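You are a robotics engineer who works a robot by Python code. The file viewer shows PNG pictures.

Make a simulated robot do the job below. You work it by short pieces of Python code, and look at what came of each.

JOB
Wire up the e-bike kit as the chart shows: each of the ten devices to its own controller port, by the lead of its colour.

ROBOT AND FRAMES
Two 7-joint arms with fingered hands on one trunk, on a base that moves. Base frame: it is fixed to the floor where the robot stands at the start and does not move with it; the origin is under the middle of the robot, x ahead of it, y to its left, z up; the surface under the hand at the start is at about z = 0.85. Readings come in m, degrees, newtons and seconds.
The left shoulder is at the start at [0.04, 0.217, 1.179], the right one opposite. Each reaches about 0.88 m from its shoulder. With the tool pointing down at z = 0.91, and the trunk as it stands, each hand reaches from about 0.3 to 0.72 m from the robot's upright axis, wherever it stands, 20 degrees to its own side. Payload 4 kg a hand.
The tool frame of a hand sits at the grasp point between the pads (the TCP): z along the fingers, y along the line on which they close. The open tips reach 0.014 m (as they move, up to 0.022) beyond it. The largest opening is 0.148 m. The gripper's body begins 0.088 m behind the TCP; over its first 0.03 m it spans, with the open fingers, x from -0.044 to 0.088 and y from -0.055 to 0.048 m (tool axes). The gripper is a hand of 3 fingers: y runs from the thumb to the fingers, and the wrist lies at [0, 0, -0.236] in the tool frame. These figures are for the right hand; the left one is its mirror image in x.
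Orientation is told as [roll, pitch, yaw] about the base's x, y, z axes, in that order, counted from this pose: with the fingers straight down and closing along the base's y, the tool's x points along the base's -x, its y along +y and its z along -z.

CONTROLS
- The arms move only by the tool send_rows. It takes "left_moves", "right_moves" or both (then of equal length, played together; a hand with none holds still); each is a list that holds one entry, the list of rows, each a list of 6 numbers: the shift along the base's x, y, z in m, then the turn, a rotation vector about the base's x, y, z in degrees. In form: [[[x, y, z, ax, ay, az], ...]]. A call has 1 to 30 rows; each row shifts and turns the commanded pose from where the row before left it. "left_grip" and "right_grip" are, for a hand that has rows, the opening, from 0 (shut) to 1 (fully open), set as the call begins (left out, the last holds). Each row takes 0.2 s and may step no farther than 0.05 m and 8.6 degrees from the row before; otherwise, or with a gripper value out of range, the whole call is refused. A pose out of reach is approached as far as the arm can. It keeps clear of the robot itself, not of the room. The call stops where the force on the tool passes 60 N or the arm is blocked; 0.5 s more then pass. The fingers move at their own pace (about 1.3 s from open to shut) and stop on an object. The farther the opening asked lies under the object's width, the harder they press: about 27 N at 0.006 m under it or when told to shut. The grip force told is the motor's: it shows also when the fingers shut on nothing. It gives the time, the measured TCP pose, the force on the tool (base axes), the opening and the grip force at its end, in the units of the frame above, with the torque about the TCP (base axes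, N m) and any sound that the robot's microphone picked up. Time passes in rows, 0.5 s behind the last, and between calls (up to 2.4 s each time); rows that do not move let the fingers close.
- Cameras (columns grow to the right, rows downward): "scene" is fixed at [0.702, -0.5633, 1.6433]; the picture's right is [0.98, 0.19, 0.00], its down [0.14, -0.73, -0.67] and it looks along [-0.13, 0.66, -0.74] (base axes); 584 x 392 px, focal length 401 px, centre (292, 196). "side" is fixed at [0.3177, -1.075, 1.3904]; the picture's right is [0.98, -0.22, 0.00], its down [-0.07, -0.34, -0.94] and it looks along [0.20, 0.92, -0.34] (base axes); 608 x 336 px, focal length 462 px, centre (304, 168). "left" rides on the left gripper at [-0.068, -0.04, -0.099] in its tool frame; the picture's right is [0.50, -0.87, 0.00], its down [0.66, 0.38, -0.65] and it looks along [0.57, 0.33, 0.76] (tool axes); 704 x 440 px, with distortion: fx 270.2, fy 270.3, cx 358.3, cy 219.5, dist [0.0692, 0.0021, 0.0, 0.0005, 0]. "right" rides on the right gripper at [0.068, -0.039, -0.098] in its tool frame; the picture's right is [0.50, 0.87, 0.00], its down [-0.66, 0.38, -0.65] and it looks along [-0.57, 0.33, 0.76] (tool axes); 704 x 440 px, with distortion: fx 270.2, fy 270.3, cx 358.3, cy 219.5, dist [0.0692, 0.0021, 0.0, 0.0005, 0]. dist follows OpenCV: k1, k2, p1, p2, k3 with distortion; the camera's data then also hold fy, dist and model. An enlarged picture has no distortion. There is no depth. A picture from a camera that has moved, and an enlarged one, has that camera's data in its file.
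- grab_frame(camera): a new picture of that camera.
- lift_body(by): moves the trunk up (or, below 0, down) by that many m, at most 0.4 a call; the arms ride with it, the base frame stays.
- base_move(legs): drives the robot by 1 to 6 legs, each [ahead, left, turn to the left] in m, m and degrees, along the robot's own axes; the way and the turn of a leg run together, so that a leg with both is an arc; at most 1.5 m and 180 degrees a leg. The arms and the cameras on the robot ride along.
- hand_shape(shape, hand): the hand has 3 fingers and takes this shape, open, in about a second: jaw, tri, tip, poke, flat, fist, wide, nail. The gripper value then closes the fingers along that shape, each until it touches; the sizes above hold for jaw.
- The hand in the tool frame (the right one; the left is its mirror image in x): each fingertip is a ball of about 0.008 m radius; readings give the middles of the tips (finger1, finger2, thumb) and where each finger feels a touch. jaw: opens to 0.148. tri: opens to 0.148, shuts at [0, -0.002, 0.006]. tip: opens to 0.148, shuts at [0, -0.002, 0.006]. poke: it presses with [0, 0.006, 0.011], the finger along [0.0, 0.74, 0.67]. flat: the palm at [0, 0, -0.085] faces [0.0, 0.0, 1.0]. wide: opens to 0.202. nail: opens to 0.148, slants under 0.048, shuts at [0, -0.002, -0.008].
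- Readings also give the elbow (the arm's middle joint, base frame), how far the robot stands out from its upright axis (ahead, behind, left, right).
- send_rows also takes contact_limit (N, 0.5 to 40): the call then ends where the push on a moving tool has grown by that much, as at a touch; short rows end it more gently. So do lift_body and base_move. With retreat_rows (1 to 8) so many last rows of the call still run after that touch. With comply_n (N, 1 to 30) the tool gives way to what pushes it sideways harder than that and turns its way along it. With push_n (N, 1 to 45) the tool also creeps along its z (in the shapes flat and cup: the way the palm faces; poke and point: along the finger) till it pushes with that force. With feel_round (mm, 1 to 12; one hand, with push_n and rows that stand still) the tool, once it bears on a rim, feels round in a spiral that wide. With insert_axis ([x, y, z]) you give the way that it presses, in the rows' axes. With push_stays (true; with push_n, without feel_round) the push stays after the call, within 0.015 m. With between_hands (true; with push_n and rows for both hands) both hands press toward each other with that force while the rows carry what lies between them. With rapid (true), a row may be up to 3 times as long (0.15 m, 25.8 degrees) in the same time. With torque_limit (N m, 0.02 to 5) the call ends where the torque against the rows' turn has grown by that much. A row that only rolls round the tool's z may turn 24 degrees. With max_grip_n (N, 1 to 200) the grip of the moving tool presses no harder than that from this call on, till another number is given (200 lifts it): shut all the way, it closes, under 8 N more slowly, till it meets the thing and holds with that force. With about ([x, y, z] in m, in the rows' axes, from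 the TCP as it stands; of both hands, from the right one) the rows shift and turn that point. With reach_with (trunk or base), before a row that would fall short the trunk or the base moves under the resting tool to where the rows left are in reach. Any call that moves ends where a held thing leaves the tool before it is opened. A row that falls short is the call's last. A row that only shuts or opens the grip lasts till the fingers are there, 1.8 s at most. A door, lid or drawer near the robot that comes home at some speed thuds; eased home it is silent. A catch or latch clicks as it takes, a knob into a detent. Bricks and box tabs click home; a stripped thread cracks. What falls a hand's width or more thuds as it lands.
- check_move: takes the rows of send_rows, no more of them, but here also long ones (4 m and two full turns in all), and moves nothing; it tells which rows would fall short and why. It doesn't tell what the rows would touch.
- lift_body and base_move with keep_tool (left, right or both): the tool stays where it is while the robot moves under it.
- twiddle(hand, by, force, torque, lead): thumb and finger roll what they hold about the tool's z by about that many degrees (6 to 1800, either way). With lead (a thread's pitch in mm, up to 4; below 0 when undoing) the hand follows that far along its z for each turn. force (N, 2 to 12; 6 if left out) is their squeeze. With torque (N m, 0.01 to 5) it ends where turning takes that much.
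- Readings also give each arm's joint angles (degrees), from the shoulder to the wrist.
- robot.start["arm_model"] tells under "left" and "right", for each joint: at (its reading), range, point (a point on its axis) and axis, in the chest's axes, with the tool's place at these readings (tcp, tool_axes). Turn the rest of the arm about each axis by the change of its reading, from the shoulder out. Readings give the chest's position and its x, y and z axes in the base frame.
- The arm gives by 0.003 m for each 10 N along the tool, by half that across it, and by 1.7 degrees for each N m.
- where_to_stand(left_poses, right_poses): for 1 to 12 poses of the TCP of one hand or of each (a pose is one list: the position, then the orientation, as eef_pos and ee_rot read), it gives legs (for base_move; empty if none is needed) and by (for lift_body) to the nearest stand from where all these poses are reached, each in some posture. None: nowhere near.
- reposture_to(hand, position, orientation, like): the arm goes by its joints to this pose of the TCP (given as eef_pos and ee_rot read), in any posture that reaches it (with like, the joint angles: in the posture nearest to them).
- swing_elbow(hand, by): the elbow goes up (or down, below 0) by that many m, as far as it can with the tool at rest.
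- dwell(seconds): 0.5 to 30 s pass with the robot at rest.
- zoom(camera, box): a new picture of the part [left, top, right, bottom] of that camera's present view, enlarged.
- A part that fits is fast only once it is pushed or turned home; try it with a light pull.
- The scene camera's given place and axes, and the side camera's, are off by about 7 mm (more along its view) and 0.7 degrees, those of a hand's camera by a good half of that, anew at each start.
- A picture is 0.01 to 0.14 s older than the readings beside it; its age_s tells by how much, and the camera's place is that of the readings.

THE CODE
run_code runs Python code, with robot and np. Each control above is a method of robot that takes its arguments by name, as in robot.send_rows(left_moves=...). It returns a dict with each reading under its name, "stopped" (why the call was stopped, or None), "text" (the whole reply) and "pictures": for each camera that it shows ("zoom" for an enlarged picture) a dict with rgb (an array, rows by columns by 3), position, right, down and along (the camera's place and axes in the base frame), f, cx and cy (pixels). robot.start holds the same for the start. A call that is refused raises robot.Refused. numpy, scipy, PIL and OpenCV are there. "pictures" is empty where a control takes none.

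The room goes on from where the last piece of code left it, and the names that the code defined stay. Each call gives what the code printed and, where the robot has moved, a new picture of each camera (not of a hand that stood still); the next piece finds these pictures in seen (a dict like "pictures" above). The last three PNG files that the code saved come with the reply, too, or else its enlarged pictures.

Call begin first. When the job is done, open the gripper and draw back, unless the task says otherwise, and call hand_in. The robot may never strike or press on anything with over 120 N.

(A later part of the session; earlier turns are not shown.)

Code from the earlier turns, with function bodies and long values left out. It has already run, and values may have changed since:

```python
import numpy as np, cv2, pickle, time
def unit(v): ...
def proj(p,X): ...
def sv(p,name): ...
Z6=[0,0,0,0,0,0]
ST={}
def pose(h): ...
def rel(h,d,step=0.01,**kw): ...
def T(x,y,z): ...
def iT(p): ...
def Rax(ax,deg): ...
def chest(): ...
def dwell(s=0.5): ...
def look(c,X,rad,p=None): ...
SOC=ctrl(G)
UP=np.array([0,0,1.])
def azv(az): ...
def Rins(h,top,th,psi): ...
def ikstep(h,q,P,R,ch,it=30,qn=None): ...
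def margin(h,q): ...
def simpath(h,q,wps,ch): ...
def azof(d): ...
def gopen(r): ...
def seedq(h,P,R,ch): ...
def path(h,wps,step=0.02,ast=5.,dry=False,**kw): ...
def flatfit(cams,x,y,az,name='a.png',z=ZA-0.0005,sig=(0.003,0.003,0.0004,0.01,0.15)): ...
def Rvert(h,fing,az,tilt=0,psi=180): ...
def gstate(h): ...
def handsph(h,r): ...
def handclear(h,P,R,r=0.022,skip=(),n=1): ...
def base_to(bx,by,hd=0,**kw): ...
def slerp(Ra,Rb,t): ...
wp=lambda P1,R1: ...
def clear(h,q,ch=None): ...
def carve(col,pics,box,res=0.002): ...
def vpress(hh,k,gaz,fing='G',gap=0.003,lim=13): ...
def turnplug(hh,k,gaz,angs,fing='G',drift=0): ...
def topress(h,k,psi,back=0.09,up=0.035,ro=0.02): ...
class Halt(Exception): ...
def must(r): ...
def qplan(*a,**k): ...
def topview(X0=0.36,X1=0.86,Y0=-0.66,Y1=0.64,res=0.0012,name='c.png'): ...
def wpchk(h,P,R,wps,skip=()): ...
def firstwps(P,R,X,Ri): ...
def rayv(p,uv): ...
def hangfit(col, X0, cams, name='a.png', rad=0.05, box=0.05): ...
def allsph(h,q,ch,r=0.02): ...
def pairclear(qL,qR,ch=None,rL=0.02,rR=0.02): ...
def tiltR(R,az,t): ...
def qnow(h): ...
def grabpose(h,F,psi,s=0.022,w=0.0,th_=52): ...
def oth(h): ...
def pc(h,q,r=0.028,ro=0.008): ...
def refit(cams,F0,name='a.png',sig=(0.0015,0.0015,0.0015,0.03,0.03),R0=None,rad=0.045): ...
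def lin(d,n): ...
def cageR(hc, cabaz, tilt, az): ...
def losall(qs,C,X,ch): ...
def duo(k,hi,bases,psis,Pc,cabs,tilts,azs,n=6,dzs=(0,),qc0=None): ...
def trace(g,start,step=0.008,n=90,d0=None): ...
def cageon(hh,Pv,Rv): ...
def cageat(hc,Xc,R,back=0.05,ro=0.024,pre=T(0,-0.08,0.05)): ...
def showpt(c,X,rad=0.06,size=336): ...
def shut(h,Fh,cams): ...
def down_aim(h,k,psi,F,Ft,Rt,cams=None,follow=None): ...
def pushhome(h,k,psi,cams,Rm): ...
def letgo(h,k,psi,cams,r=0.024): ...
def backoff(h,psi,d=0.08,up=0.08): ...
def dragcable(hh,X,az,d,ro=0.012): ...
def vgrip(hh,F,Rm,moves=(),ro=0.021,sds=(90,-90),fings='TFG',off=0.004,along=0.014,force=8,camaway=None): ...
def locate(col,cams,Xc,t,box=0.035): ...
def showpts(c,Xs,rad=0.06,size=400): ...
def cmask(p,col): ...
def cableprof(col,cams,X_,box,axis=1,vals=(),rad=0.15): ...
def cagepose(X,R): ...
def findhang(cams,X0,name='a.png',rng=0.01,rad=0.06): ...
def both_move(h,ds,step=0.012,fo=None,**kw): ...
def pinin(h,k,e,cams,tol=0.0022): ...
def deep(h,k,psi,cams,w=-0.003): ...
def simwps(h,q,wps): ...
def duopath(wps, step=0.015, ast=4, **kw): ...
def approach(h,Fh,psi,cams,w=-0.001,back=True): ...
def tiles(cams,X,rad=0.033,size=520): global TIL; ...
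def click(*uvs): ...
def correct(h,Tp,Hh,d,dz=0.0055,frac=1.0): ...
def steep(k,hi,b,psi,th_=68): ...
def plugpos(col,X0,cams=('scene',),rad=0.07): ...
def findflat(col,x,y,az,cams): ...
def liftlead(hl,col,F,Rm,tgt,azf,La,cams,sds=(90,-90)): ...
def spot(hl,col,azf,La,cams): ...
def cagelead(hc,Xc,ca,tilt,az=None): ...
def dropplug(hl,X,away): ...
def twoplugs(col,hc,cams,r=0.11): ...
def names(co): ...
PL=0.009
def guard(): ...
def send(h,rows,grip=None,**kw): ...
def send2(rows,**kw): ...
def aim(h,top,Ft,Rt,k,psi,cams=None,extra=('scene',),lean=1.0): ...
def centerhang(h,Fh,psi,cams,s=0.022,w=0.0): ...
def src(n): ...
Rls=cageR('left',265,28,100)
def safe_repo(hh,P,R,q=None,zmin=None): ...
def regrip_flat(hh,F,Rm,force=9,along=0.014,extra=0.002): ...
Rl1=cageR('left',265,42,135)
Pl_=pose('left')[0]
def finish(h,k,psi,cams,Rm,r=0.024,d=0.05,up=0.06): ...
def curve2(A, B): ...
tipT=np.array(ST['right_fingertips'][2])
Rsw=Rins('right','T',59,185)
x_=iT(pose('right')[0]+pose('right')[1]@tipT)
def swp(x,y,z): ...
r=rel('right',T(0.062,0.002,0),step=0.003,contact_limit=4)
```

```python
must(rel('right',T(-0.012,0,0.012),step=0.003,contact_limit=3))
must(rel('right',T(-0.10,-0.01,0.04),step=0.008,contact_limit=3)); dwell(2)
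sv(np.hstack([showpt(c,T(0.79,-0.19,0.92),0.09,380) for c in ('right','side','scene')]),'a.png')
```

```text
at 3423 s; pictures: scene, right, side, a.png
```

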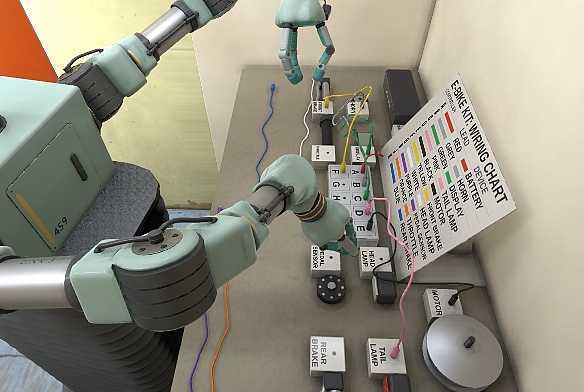

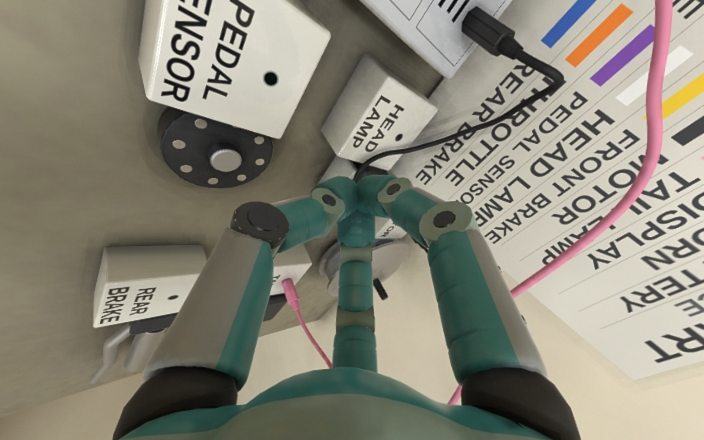

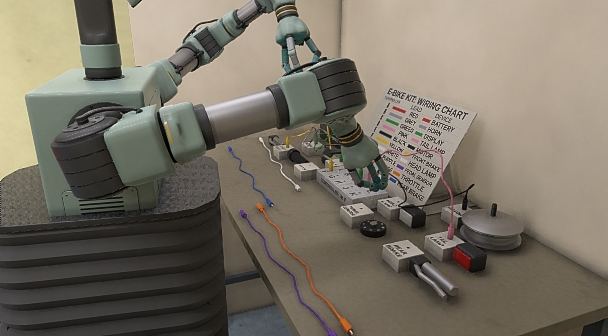

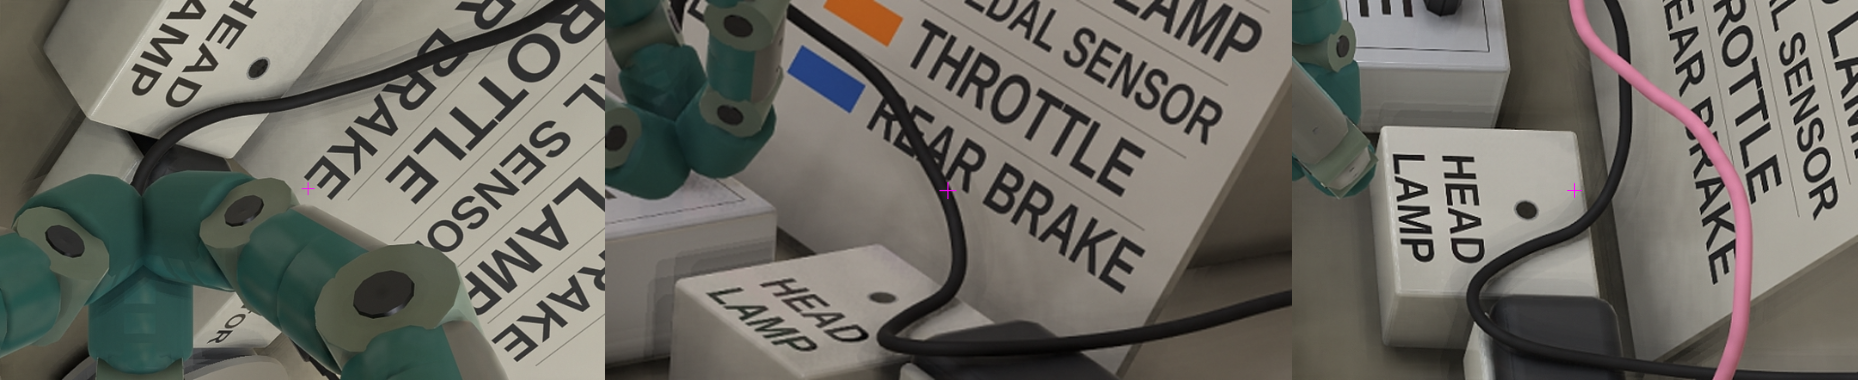

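```python
must(path('right',[(T(0.62,-0.25,1.05),Rsw)],step=0.02,contact_limit=4))
send('right',[Z6],grip=gopen(0.021))
must(path('left',[(T(0.60,0.08,1.18),Rls)],step=0.03))
r=base_to(0.07,-0.06,0,keep_tool='both'); print(r['stopped'],'cut short' in r['text'])
for hh in ('left','right'): print(hh,iT(pose(hh)[0]),qnow(hh).round(0),clear(hh,qnow(hh)))
must(path('left',[(T(0.58,0.27,1.13),Rls)],step=0.03)); print(clear('left',qnow('left')))
must(path('right',[(T(0.62,-0.34,1.05),Rsw)],step=0.03)); dwell()
F,Rm=findflat('white',0.58,0.07,-97,['scene','left'])
```

```text
sim [ 117.   11. -109.  106. -121.   76. -116.] 0.0 25 (0.322, 'table')
sim [ 115.   68.  -83.   91. -102.  122.   -5.] 0.0 42 (0.246, 'wall')
base [ 0.0698 -0.0576  0.    ]
None False
left [0.6017 0.0804 1.1784] [107.  39. -77.  87. -99. 108.  15.] (0.182, 'wall')
right [ 0.619  -0.2513  1.0492] [ 122.   43. -118.  118. -123.   74. -127.] (0.324, 'table')
sim [106.  59. -84.  83. -99. 114. -13.] 0.0 50 (0.092, 'wall')
(0.088, 'wall')
sim [ 123.   55. -121.  115. -120.   72. -142.] 0.0 26 (0.319, 'table')
guess [0.593 0.061 0.857] -97
flat [0.5929 0.0559 0.8572] -95.5 184 [96, 109]
at 3441 s; pictures: scene, right, left, side, a.png
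```

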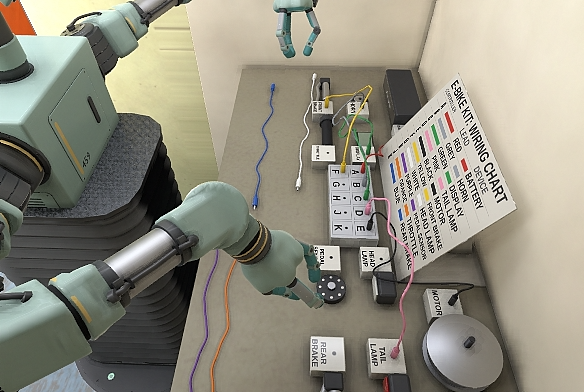

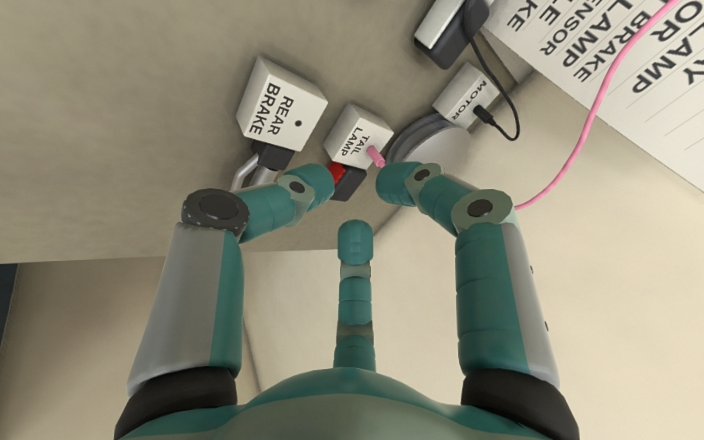

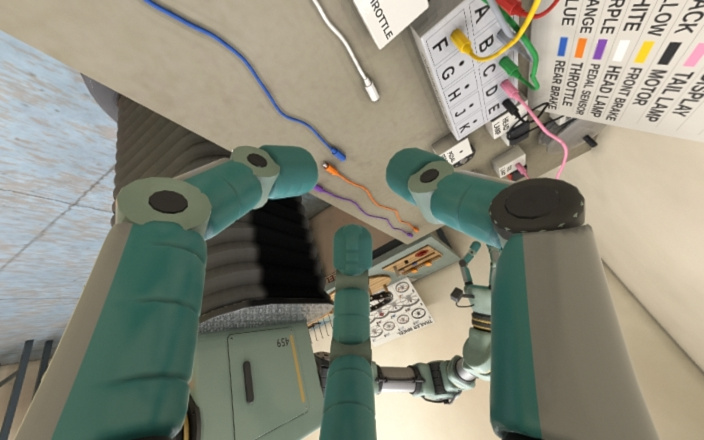

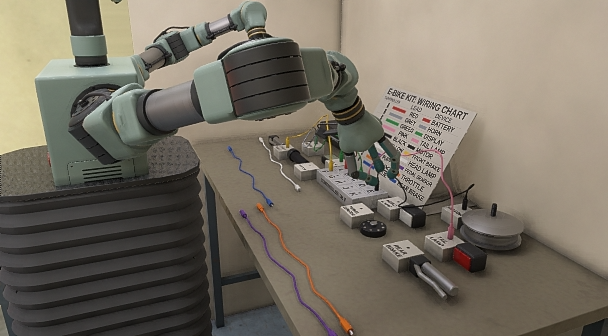

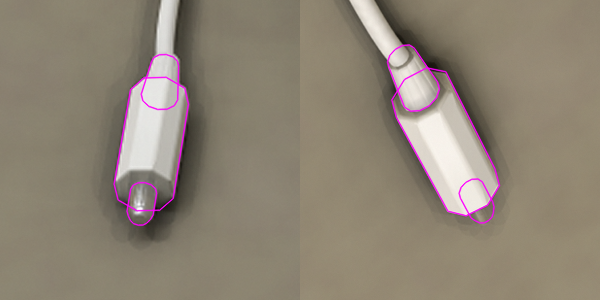

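```python
def pickflat(hh,F,Rm,tgt,azf,cams,ro=0.021,pre=None,sds=(90,-90)):
    Cc=F-0.014*Rm[:,0]; az0=azof(Rm[:,0]); c=[]
    for sd in sds:
        for fing in 'TFG':
            az=az0+sd; Rv=Rvert(hh,fing,az); Pv=Cc+0.0085*UP-0.004*azv(az); q=seedq(hh,Pv,Rv,chest())
            if q is None or fing!='T': continue
            o,w,mm,_=simpath(hh,q,[(tgt,Rv)],chest())
            if w>0.002 or min(clear(hh,x)[0] for x in list(o)+[q])<0.03: continue
            hc=handclear(hh,Pv,Rv,ro); cam=Rv@handsph(hh,0.02)[-1][0]
            c.append((min(hc[0],0.012)*2000+min(mm,margin(hh,q),25)+150*cam@azv(azf),fing,sd,hc,Pv,Rv,q))
    b=max(c,key=lambda t:t[0]); print(b[1:4],b[6].round(0),clear(hh,b[6]),pc(hh,b[6],0.021,0.026)); Pv,Rv,q=b[4:]
    assert b[3][0]>0.0 and pc(hh,q,0.021,0.026)[0]>0.03
    send(hh,[Z6],grip=gopen(ro))
    Pa=Pv+0.16*UP if pre is None else pre
    safe_repo(hh,Pa,Rv,ikstep(hh,q,Pa,Rv,chest(),80)[0])
    must(path(hh,[(Pv+0.1*UP,Rv),(Pv+0.025*UP,Rv)],step=0.02)); dwell()
    f=iT(F); F,Rm=flatfit([hh]+cams,f[0],f[1],az0); assert np.linalg.norm(iT(F)[:2]-f[:2])<0.005
    regrip_flat(hh,F,Rm)
    r=rel(hh,[0,0,0.015],step=0.003); gstate(hh); assert r.get(hh+'_touch') is not None
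    P,R=pose(hh); R2=Rax(UP,(azf-azof(Rm[:,0])+180)%360-180)@R
    must(path(hh,[(P+0.04*UP,R),(tgt,R2)],step=0.01,contact_limit=3)); dwell(1.5); gstate(hh)
must(path('right',[(T(0.57,-0.12,1.06),Rsw)],step=0.03))
pickflat('right',F,Rm,T(0.55,-0.04,1.07),270,['left'],pre=T(0.56,-0.05,1.05))
```

```text
sim [ 120.   24. -110.  121. -126.   84. -110.] 0.0 21 (0.332, 'table')
('T', 90, (0.0243, 'Tk2', 'ctrl')) [  83.  -10.  -95.   58. -125.  100.   43.] (0.108, 'cableF') (0.116, 'f1tip', 'arm')
repo [ 103.   11.  -90.   87. -115.  115.   44.] (0.306, 'cableD') (0.229, 'f1k1', 'f2k2') 1.05
sim [  87.  -10.  -97.   59. -119.   99.   44.] 0.0001 13 (0.126, 'cableF')
flat [0.5927 0.0562 0.8572] -95.6 181 [103, 95]
d [-0.2  1.2  0. ] -0.026542910312321366
STOPPED: stopped in row 8 (right hand): the force on the tool changed by as much as was asked; the commanded pose now lies on the row's line, as far along as the tool got
[0.5897 0.0719 0.8656] None
[0.5908 0.072  0.8642] [-0.2162  0.5415  5.4   ] [[0.017, 0.0105, 0.0154], [-0.017, 0.0086, 0.0148], [-0.0003, -0.0221, 0.0156]]
3457.7 gf 8.9 gap 0.0195 [[0.0081, 0.0068, 0.0024], [-0.0066, 0.0068, 0.0018], [0.0005, -0.0157, 0.0048]] [[0.0068, 0.0016, 0.0043], [-0.0074, 0.0016, 0.0052], [0.0003, -0.0131, 0.0088]]
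[ 0.9072 -0.6534  4.4   ]
3459.0 gf 8.8 gap 0.0194 [[0.0081, 0.0068, 0.0024], [-0.0066, 0.0068, 0.0018], [0.0005, -0.0157, 0.0048]] [[0.0073, 0.0013, 0.0055], [-0.0069, 0.0017, 0.0051], [0.0006, -0.0107, 0.0072]]
sim [ 108.   10.  -92.   87. -109.  112.   40.] 0.0001 13 (0.144, 'cableF')
3470.7 gf 8.8 gap 0.0189 [[0.0081, 0.0068, 0.0024], [-0.0066, 0.0068, 0.0018], [0.0005, -0.0157, 0.0048]] [[0.0072, 0.002, 0.0043], [-0.0062, 0.002, 0.0043], [0.0, -0.0106, 0.007]]
at 3471 s; pictures: scene, right, side, a.png
```

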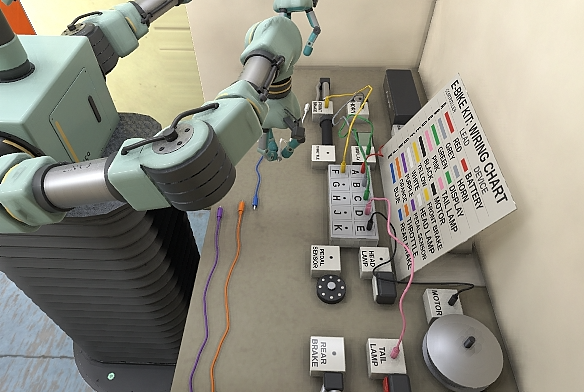

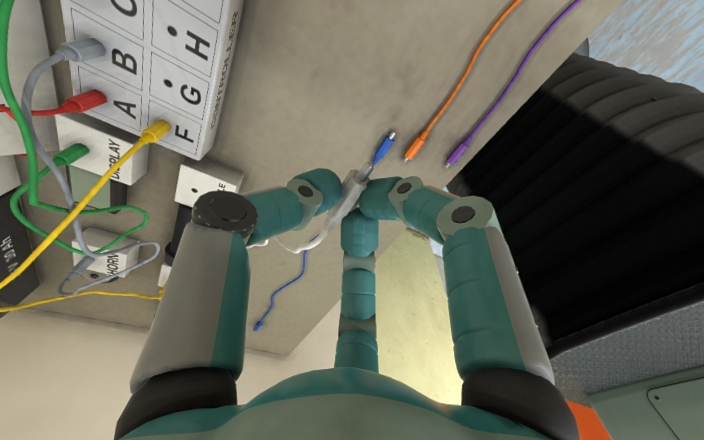

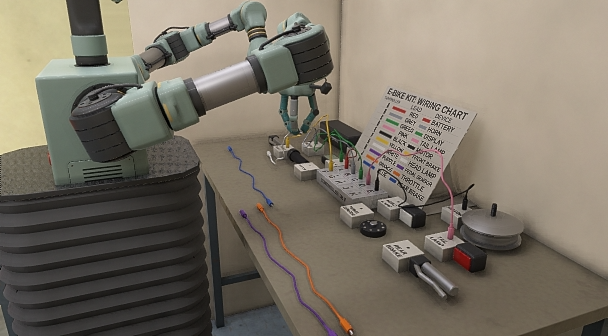

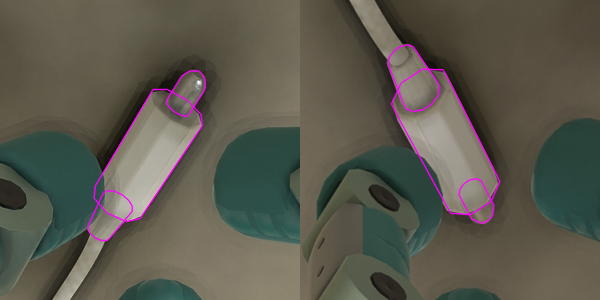

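```python
def spot2(hl,col,azf,La,views,extra=(),xr=0.08):
    hc=oth(hl); P=pose(hl)[0]; d=-azv(azf); x=iT(P); Xm=P+0.14*d-0.08*UP; xm=iT(Xm); pics=[]
    for Pv,Rv in views:
        must(path(hc,[(Pv,Rv)],step=0.025,contact_limit=5)); dwell(); pics.append(look(hc,Xm,0.17))
    pics+=[look(c,Xm,0.17) for c in extra]
    g=carve(col,pics,[(xm[0]-xr,xm[0]+xr),(xm[1]-0.15,xm[1]+0.15),(0.87,x[2]+0.02)],0.0015); print(len(g))
    st=iT(P+0.05*d-0.012*UP); pts,s=trace(g,st,d0=unit(iT(d)-0.4*UP),n=40); s0=0.014+np.linalg.norm(pts[0]-(x-0.006*UP))
    for p_,s_ in list(zip(pts,s))[::3]: print(round(s_+s0,3),p_.round(3))
    i=int(np.argmin(np.abs(s+s0-La))); Xc=T(*pts[i]); t=unit(T(*(pts[min(i+2,len(pts)-1)]-pts[i-2]))); print('spot',iT(Xc),'La',round(s[i]+s0,3),'t',iT(t).round(2),round(azof(t)))
    ims=[]
    for p in pics[:2]+[look('side',Xm,0.17)]:
        im=np.ascontiguousarray(p['rgb']).copy()
        for j,uv in enumerate(proj(p,np.array([T(*p_) for p_ in pts]))): cv2.circle(im,(int(uv[0]),int(uv[1])),5 if j==i else 1,(255,0,255),-1 if j!=i else 1)
        ims.append(cv2.resize(im,(int(im.shape[1]*380/im.shape[0]),380)))
    sv(np.hstack(ims),'a.png'); return Xc,t
Rcg=cageR('left',268,36,88)
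Xc,t=spot2('right','white',270,0.225,[(T(0.49,0.24,1.09),Rcg),(T(0.60,0.25,1.10),Rcg)])
```

```text
sim [ 95.  71. -77. 103. -87. 105.   2.] 0.0 41 (0.052, 'wall')
sim [ 99.  55. -82.  73. -93. 114. -16.] 0.0001 50 (0.106, 'wall')
3560
0.087 [0.553 0.027 1.036]
0.111 [0.552 0.049 1.03 ]
0.135 [0.553 0.068 1.014]
0.159 [0.554 0.085 0.998]
0.183 [0.558 0.101 0.98 ]
0.207 [0.566 0.114 0.962]
0.231 [0.572 0.128 0.944]
spot [0.5703 0.123  0.9497] La 0.223 t [ 0.23  0.61 -0.76] 69
at 3481 s; pictures: scene, left, side, a.png
```

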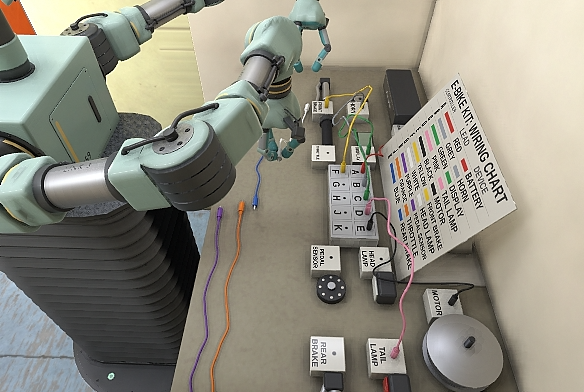

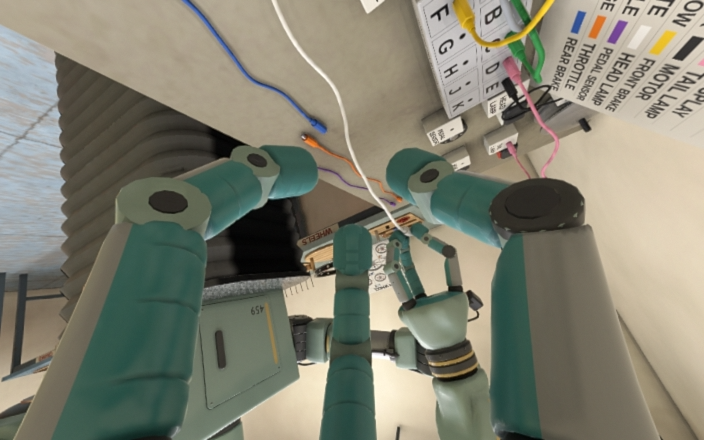

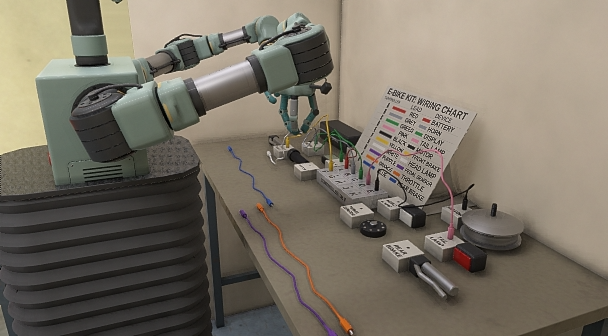

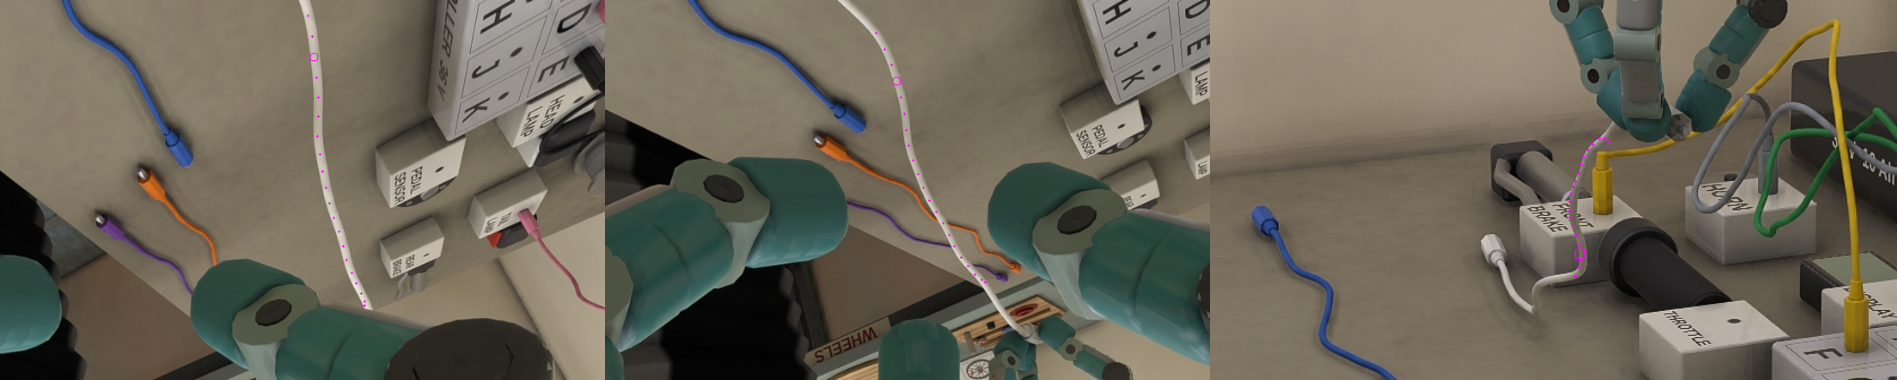

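```python
def cageat(hc,Xc,R,deep_=0.006):
    P=cagepose(Xc,R)+deep_*R[:,2]; q,e_=ikstep(hc,qnow(hc),P,R,chest(),80); hc_=handclear(hc,P,R,0.026); print(q.round(0),round(e_,4),pc(hc,q,0.026,0.014),clear(hc,q),hc_)
    assert e_<0.002 and pc(hc,q,0.026,0.014)[0]>0.03 and hc_[0]>0.002
    send(hc,[Z6],grip=gopen(0.026))
    must(path(hc,[(P-0.11*R[:,2],R),(P-0.045*R[:,2],R)],step=0.02,contact_limit=5))
    cageon(hc,P,R); dwell()
    sv(np.hstack([showpt(hc,pose(hc)[0],0.035,280),showpt('side',pose(hc)[0],0.05,280)]),'a.png')
Rcg=cageR('left',265,40,85)
cageat('left',T(0.5725,0.130,0.941),Rcg)
```

```text
[ 73.  52. -77.  94. -89.  81.   6.] 0.0 (0.137, 'f1k2', 'f2k1') (0.12, 'wall') (0.0463, 'Tk1', 'THR')
sim [ 77.  54. -77.  92. -88.  87.   2.] 0.0001 52 (0.099, 'wall')
at [-1.9  2.2  1. ]
3494.4 gf 4.9 gap 0.0001 [[-0.006, 0.0047, 0.0073], [0.0071, 0.0032, 0.0059], [-0.0002, -0.006, 0.0068]] None
at 3495 s; pictures: scene, left, side, a.png
```

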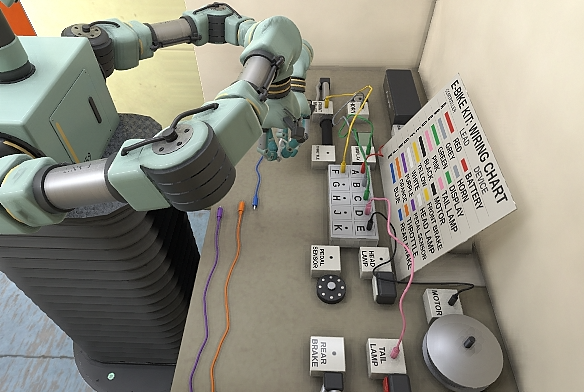

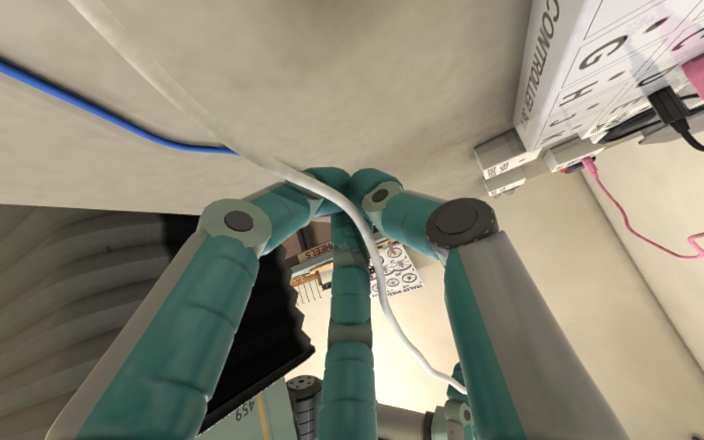

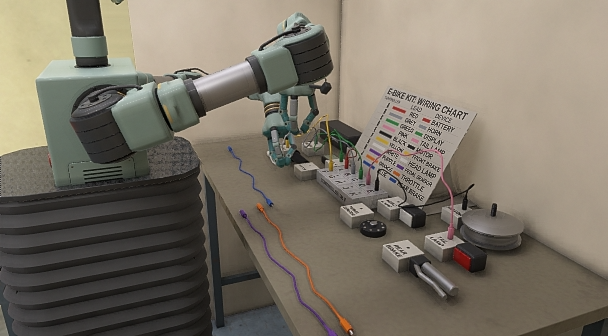

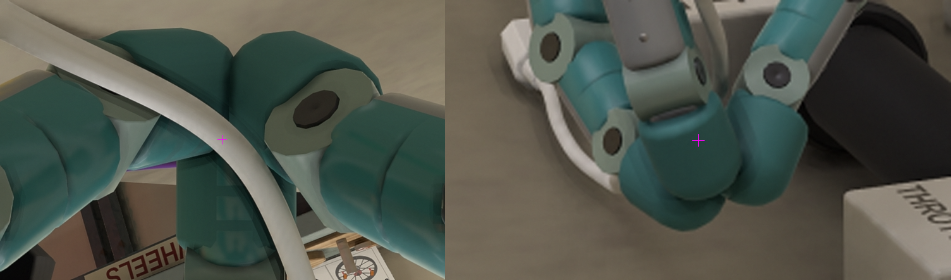

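```python
Rr=pose('right')[1]
duopath([{'left':(T(0.565,0.115,1.02),Rcg),'right':(T(0.555,-0.035,1.03),Rr)},{'left':(T(0.56,0.10,1.08),Rcg),'right':(T(0.555,-0.02,0.975),Rr)}],step=0.01,contact_limit=2.5)
send('right',[Z6]*4,grip=gopen(0.028)); must(rel('right',T(0,-0.06,0.03),step=0.012,contact_limit=2.5)); must(rel('right',T(0.03,-0.2,0.04),step=0.025))
must(path('left',[(T(0.56,0.07,1.17),slerp(Rcg,Rl1,0.5)),(T(0.58,0.02,1.27),Rl1)],step=0.01,contact_limit=2.5)); dwell(2.5)
Pl_=pose('left')[0]
sv(np.hstack([showpt('scene',Pl_-0.24*UP,0.16,400),showpt('side',Pl_-0.24*UP,0.16,400)]),'b.png')
```

```text
STOPPED: stopped in row 16 (right hand): the held thing left the tool; the commanded pose is now the measured one
STOPPED stopped in row 16 (right hand): the held thing left the tool; the commanded pose is now the measured one
Traceback (most recent call last):
  File "code420", line 2, in <module>
    duopath([{'left':(T(0.565,0.115,1.02),Rcg),'right':(T(0.555,-0.035,1.03),Rr)},{'left':(T(0.56,0.10,1.08),Rcg),'right':(T(0.555,-0.02,0.975),Rr)}],step=0.01,contact_limit=2.5)
    ~~~~~~~^^^^^^^^^^^^^^^^^^^^^^^^^^^^^^^^^^^^^^^^^^^^^^^^^^^^^^^^^^^^^^^^^^^^^^^^^^^^^^^^^^^^^^^^^^^^^^^^^^^^^^^^^^^^^^^^^^^^^^^^^^^^^^^^^^^^^^^^^^^^^^^^^^^^^^^^^^^^^^^^^^^^^^^
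  File "code303", line 12, in duopath
    for i in range(0,N,30): must(send2({hh:v[i:i+30] for hh,v in rows.items()},**kw))
                            ~~~~^^^^^^^^^^^^^^^^^^^^^^^^^^^^^^^^^^^^^^^^^^^^^^^^^^^^^
  File "code202", line 5, in must
    if not ok: raise Halt()
               ^^^^^^^^^^^^
Halt
at 3502 s; pictures: scene, right, left, side
```

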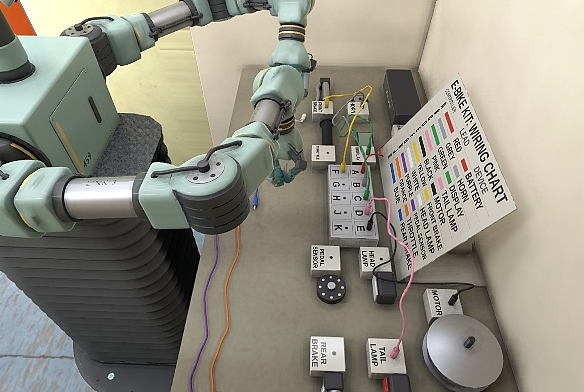

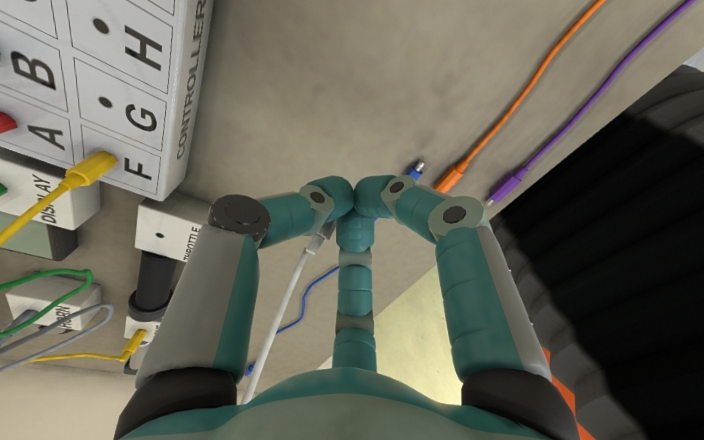

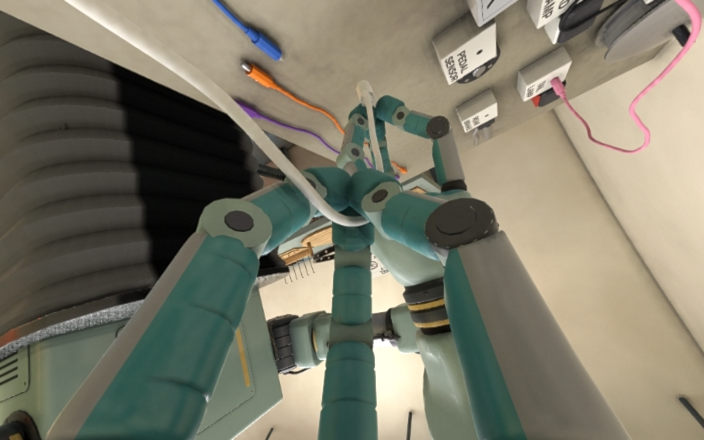

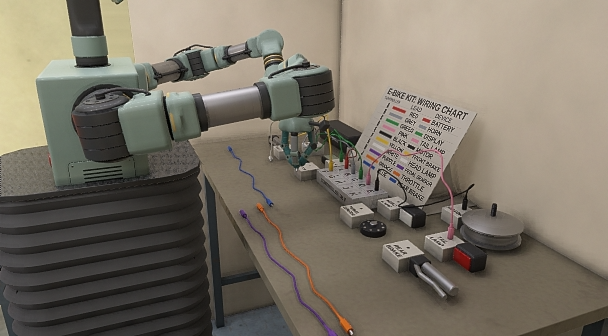

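```python
must(rel('right',T(0,-0.06,0.03),step=0.012,contact_limit=2.5)); send('right',[Z6],grip=gopen(0.028)); must(rel('right',T(0.03,-0.2,0.04),step=0.025))
must(path('left',[(T(0.56,0.07,1.17),slerp(Rcg,Rl1,0.5)),(T(0.58,0.02,1.27),Rl1)],step=0.01,contact_limit=2.5)); dwell(2.5)
Pl_=pose('left')[0]
sv(np.hstack([showpt('scene',Pl_-0.24*UP,0.16,400),showpt('side',Pl_-0.24*UP,0.16,400)]),'b.png')
```

```text
sim [ 116.   38.  -74.  104. -108.   92.   41.] 0.0 38 (0.138, 'wall')
at 3523 s; pictures: scene, right, left, side, b.png
```

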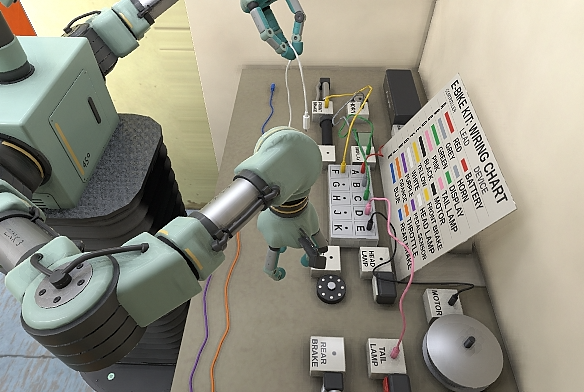

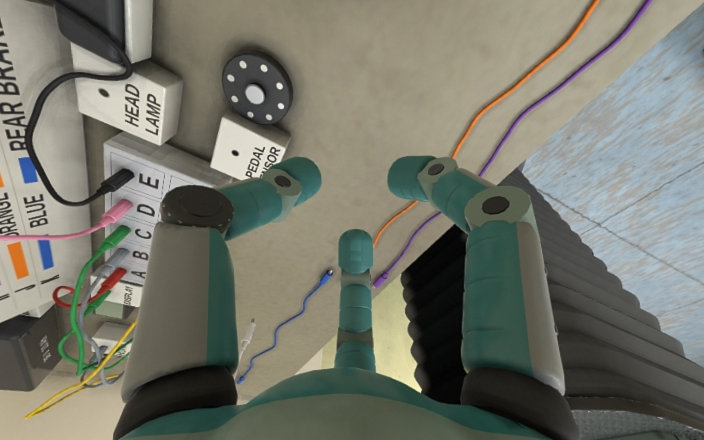

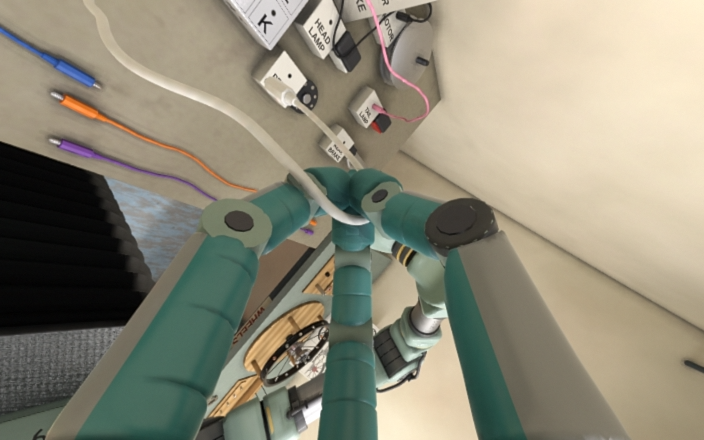

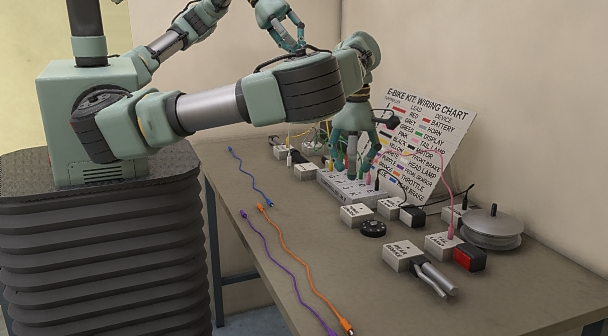

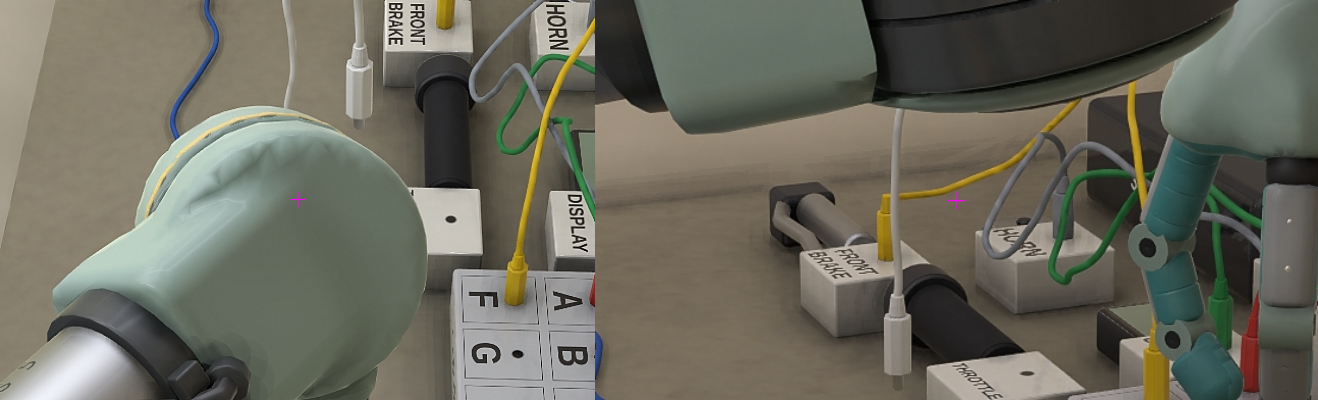

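```python
X0=Pl_+T(-0.006,0.05,-0.31); print(iT(X0))
tiles(['side','right'],X0+0.01*UP,rad=0.05,size=420)
```

```text
[0.5731 0.0713 0.9578]
at 3523 s; pictures: a.png
```

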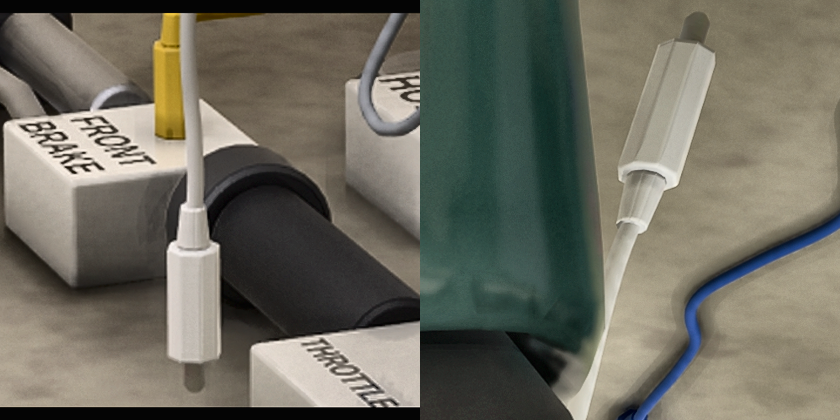

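```python
Tp,rs=click((193,391),(698,14)); Tl,rs2=click((194,207),(631,222)); print(iT(Tp),rs,iT(Tl),rs2)
off=Tp+PL*UP-Pl_; print(iT(off))
h='right'; k='G'; psi=187; cams=['right','side']
r=base_to(0.097,0.0,0,keep_tool='both'); print(r['stopped'],'cut short' in r['text'])
Ft_=T(0.662,0.03,0.93)
Pg,Rg=grabpose(h,Ft_,psi); Pa=T(0.58,-0.2,1.06)
qg=seedq(h,Pg,Rg,chest()); qa,e_=ikstep(h,qg,Pa,Rg,chest(),80); print(qg.round(0),qa.round(0),e_,qnow(h).round(0))
o=duo('G','right',[(0.097,0.0,0),(0.097,0.05,0)],[180,187,195],SOC['G']-off+T(-0.01,0,0),[265],[42],[135],qc0=qnow('left'),n=6)
print([steep('G','right',(0.097,0,0),p_,63) for p_ in (180,187,195)])
```

```text
[0.5711 0.0798 0.9195] [0.4 0.4] [0.5713 0.0779 0.9669] [0.2 0.2]
[-0.0079  0.0585 -0.3393]
base [0.097  0.0018 0.1   ]
None False
[ 108.    6. -120.  107. -143.   75.  -93.] [ 131.   47. -127.  136. -135.   72. -111.] 4.55592681934966e-05 [ 111.   50. -101.  102. -113.  113.   14.]
50.7 (0.097, 0.0, 0) 0 180 (265, 42, 135) [101, 0, -121, 89, -140, 72, -95] [108, 20, -77, 81, -113, 84, 35] (0.134, 'cableF') (0.234, 'wall') (0.1, 'f1k2', 'arm') (0.019, 'rf2k1') (0.0011, 'Ttip', 'ctrl')
49.5 (0.097, 0.0, 0) 0 187 (265, 42, 135) [100, 3, -120, 91, -141, 68, -99] [108, 20, -77, 81, -113, 84, 35] (0.138, 'cableF') (0.234, 'wall') (0.106, 'f2k2', 'arm') (0.02, 'rf2k1') (0.0011, 'Ttip', 'ctrl')
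49.3 (0.097, 0.0, 0) 0 195 (265, 42, 135) [99, 7, -119, 93, -141, 62, -105] [108, 20, -77, 81, -113, 84, 35] (0.142, 'cableF') (0.234, 'wall') (0.106, 'f2k2', 'arm') (0.02, 'rTk1') (0.0011, 'Ttip', 'ctrl')
48.6 (0.097, 0.05, 0) 0 195 (265, 42, 135) [103, 13, -124, 98, -142, 57, -102] [109, 13, -78, 76, -114, 83, 38] (0.142, 'cableF') (0.227, 'wall') (0.104, 'f1k2', 'arm') (0.02, 'rTk1') (0.0011, 'Ttip', 'ctrl')
47.7 (0.097, 0.05, 0) 0 187 (265, 42, 135) [102, 10, -123, 97, -143, 65, -97] [109, 13, -78, 76, -114, 83, 38] (0.138, 'cableF') (0.227, 'wall') (0.103, 'f1k2', 'arm') (0.02, 'rf2k1') (0.0011, 'Ttip', 'ctrl')
47.4 (0.097, 0.05, 0) 0 180 (265, 42, 135) [101, 7, -122, 96, -143, 71, -95] [109, 13, -78, 76, -114, 83, 38] (0.134, 'cableF') (0.227, 'wall') (0.099, 'f1k2', 'arm') (0.019, 'rf2k1') (0.0011, 'Ttip', 'ctrl')
[([100, 0, -118, 80, -122, 70, -112], 24, (0.129, 'cableF')), ([101, 2, -118, 82, -121, 66, -117], 26, (0.132, 'cableF')), ([101, 4, -119, 83, -118, 61, -123], 28, (0.135, 'cableF'))]
at 3526 s; pictures: scene, side
```

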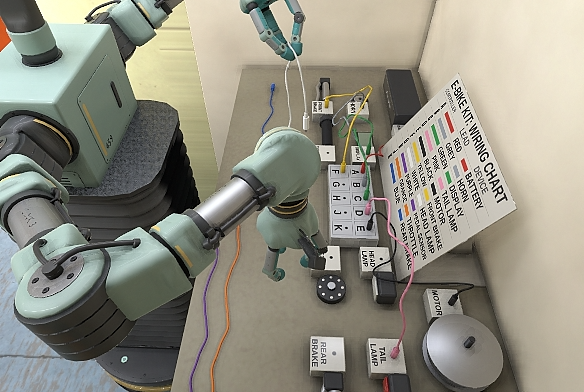

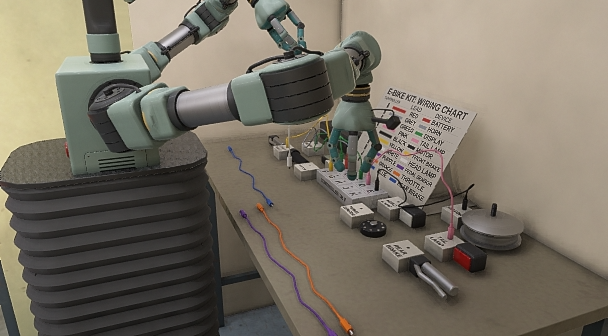

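```python
safe_repo(h,Pa,Rg,qa)
Ft_=T(0.675,0.033,0.932)
must(path('left',[(Ft_-off+T(-0.04,0,0.01),Rl1),(Ft_-off,Rl1)],step=0.008,contact_limit=2.5))
X0=pose('left')[0]+off
Pg,Rg=grabpose(h,X0,psi); P0=Pg+0.10*azv(psi)+0.04*UP
must(path(h,[(P0,Rg)],step=0.02)); dwell(1.5)
Fh,Rh=findhang(cams,X0,rng=0.004)
```

```text
repo [ 131.   47. -127.  136. -135.   72. -111.] (0.309, 'table') (0.145, 'f1tip', 'cam') 1.047
sim [ 114.   20.  -77.   82. -111.   88.   37.] 0.0 43 (0.224, 'wall')
sim [ 114.    7. -114.  125. -145.   88.  -87.] 0.0001 7 (0.25, 'table')
hang [0.68   0.04   0.9286] d [-0.009 -0.017 -1.   ] 138 [71, 132]
at 3542 s; pictures: scene, right, left, side, a.png
```

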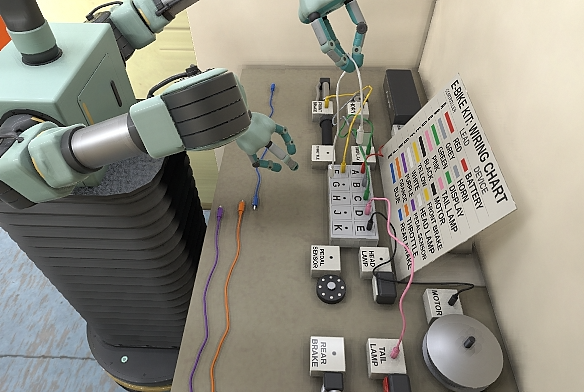

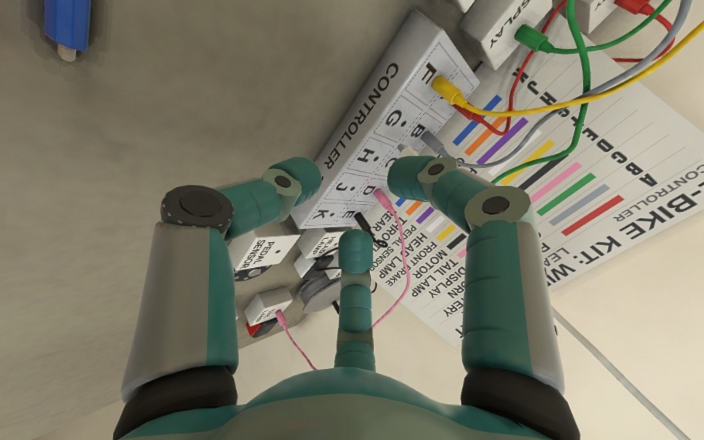

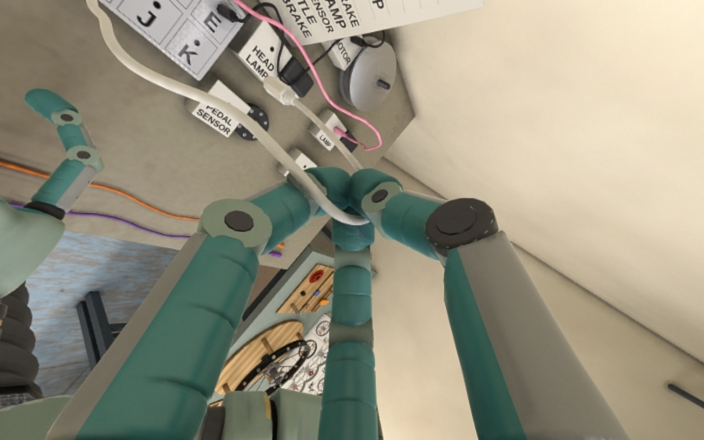

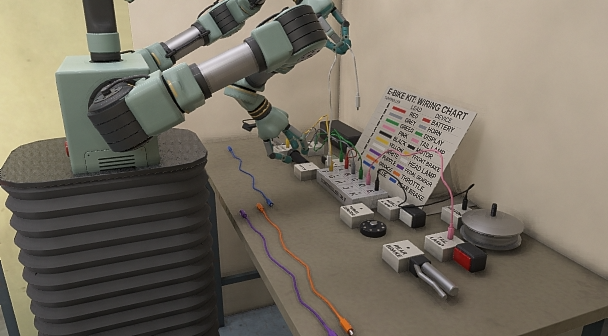

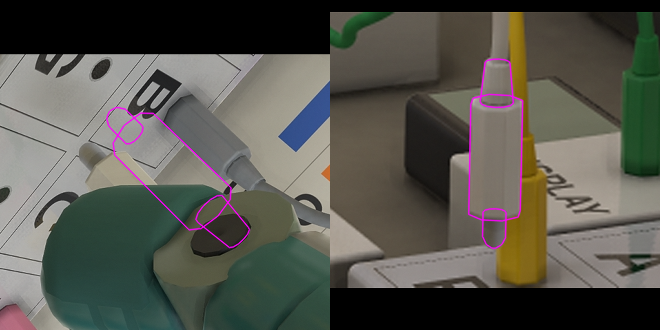

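```python
Pg,Rg=grabpose(h,T(0.675,0.03,0.933),psi)
must(path(h,[(Pg+0.06*azv(psi)+0.008*UP,Rg),(Pg+0.035*azv(psi),Rg)],step=0.012,contact_limit=3)); dwell(1)
Fh,Rh=findhang(cams,T(0.675,0.03,0.933),rng=0.004)
```

```text
sim [ 109.    7. -120.  112. -145.   78.  -91.] 0.0 17 (0.211, 'table')
hang [0.6754 0.0299 0.9326] d [-0.003  0.003 -1.   ] 117 [90, 84]
at 3547 s; pictures: scene, right, side, a.png
```

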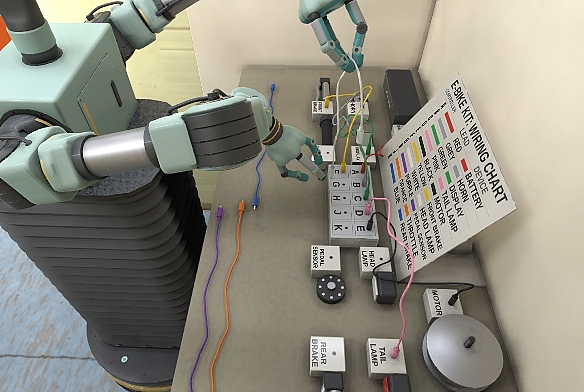

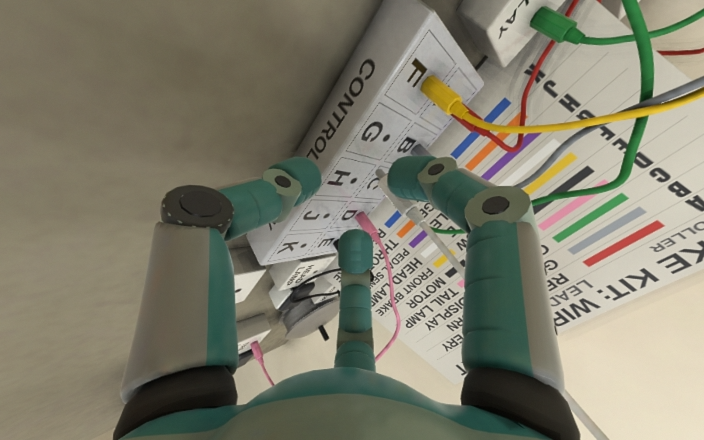

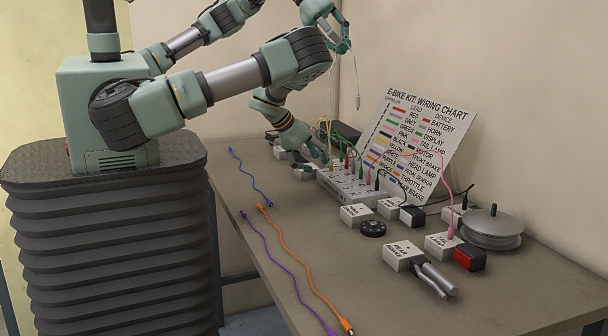

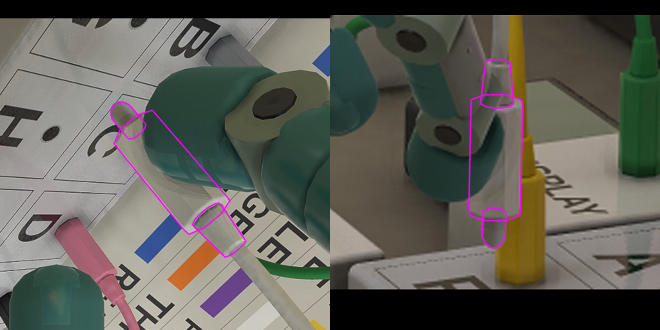

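```python
Fh=approach(h,Fh,psi,cams,w=-0.0015,back=False)
```

```text
pair (0.104, 'f1k2', 'arm') (0.0413, 'Ttip', 'ctrl')
sim [ 108.    7. -119.  111. -145.   78.  -92.] 0.0001 18 (0.21, 'table')
face [0.6757 0.0298 0.9327] d [-0.001 -0.004 -1.   ] 161 [125, 95]
e [ 5.9  0.8 -0.7]
face [0.6757 0.03   0.9325] d [-0.003 -0.003 -1.   ] 145 [121, 83]
e [ 0.7 -0.3  0.5]
at 3552 s; pictures: scene, right, side, a.png
```

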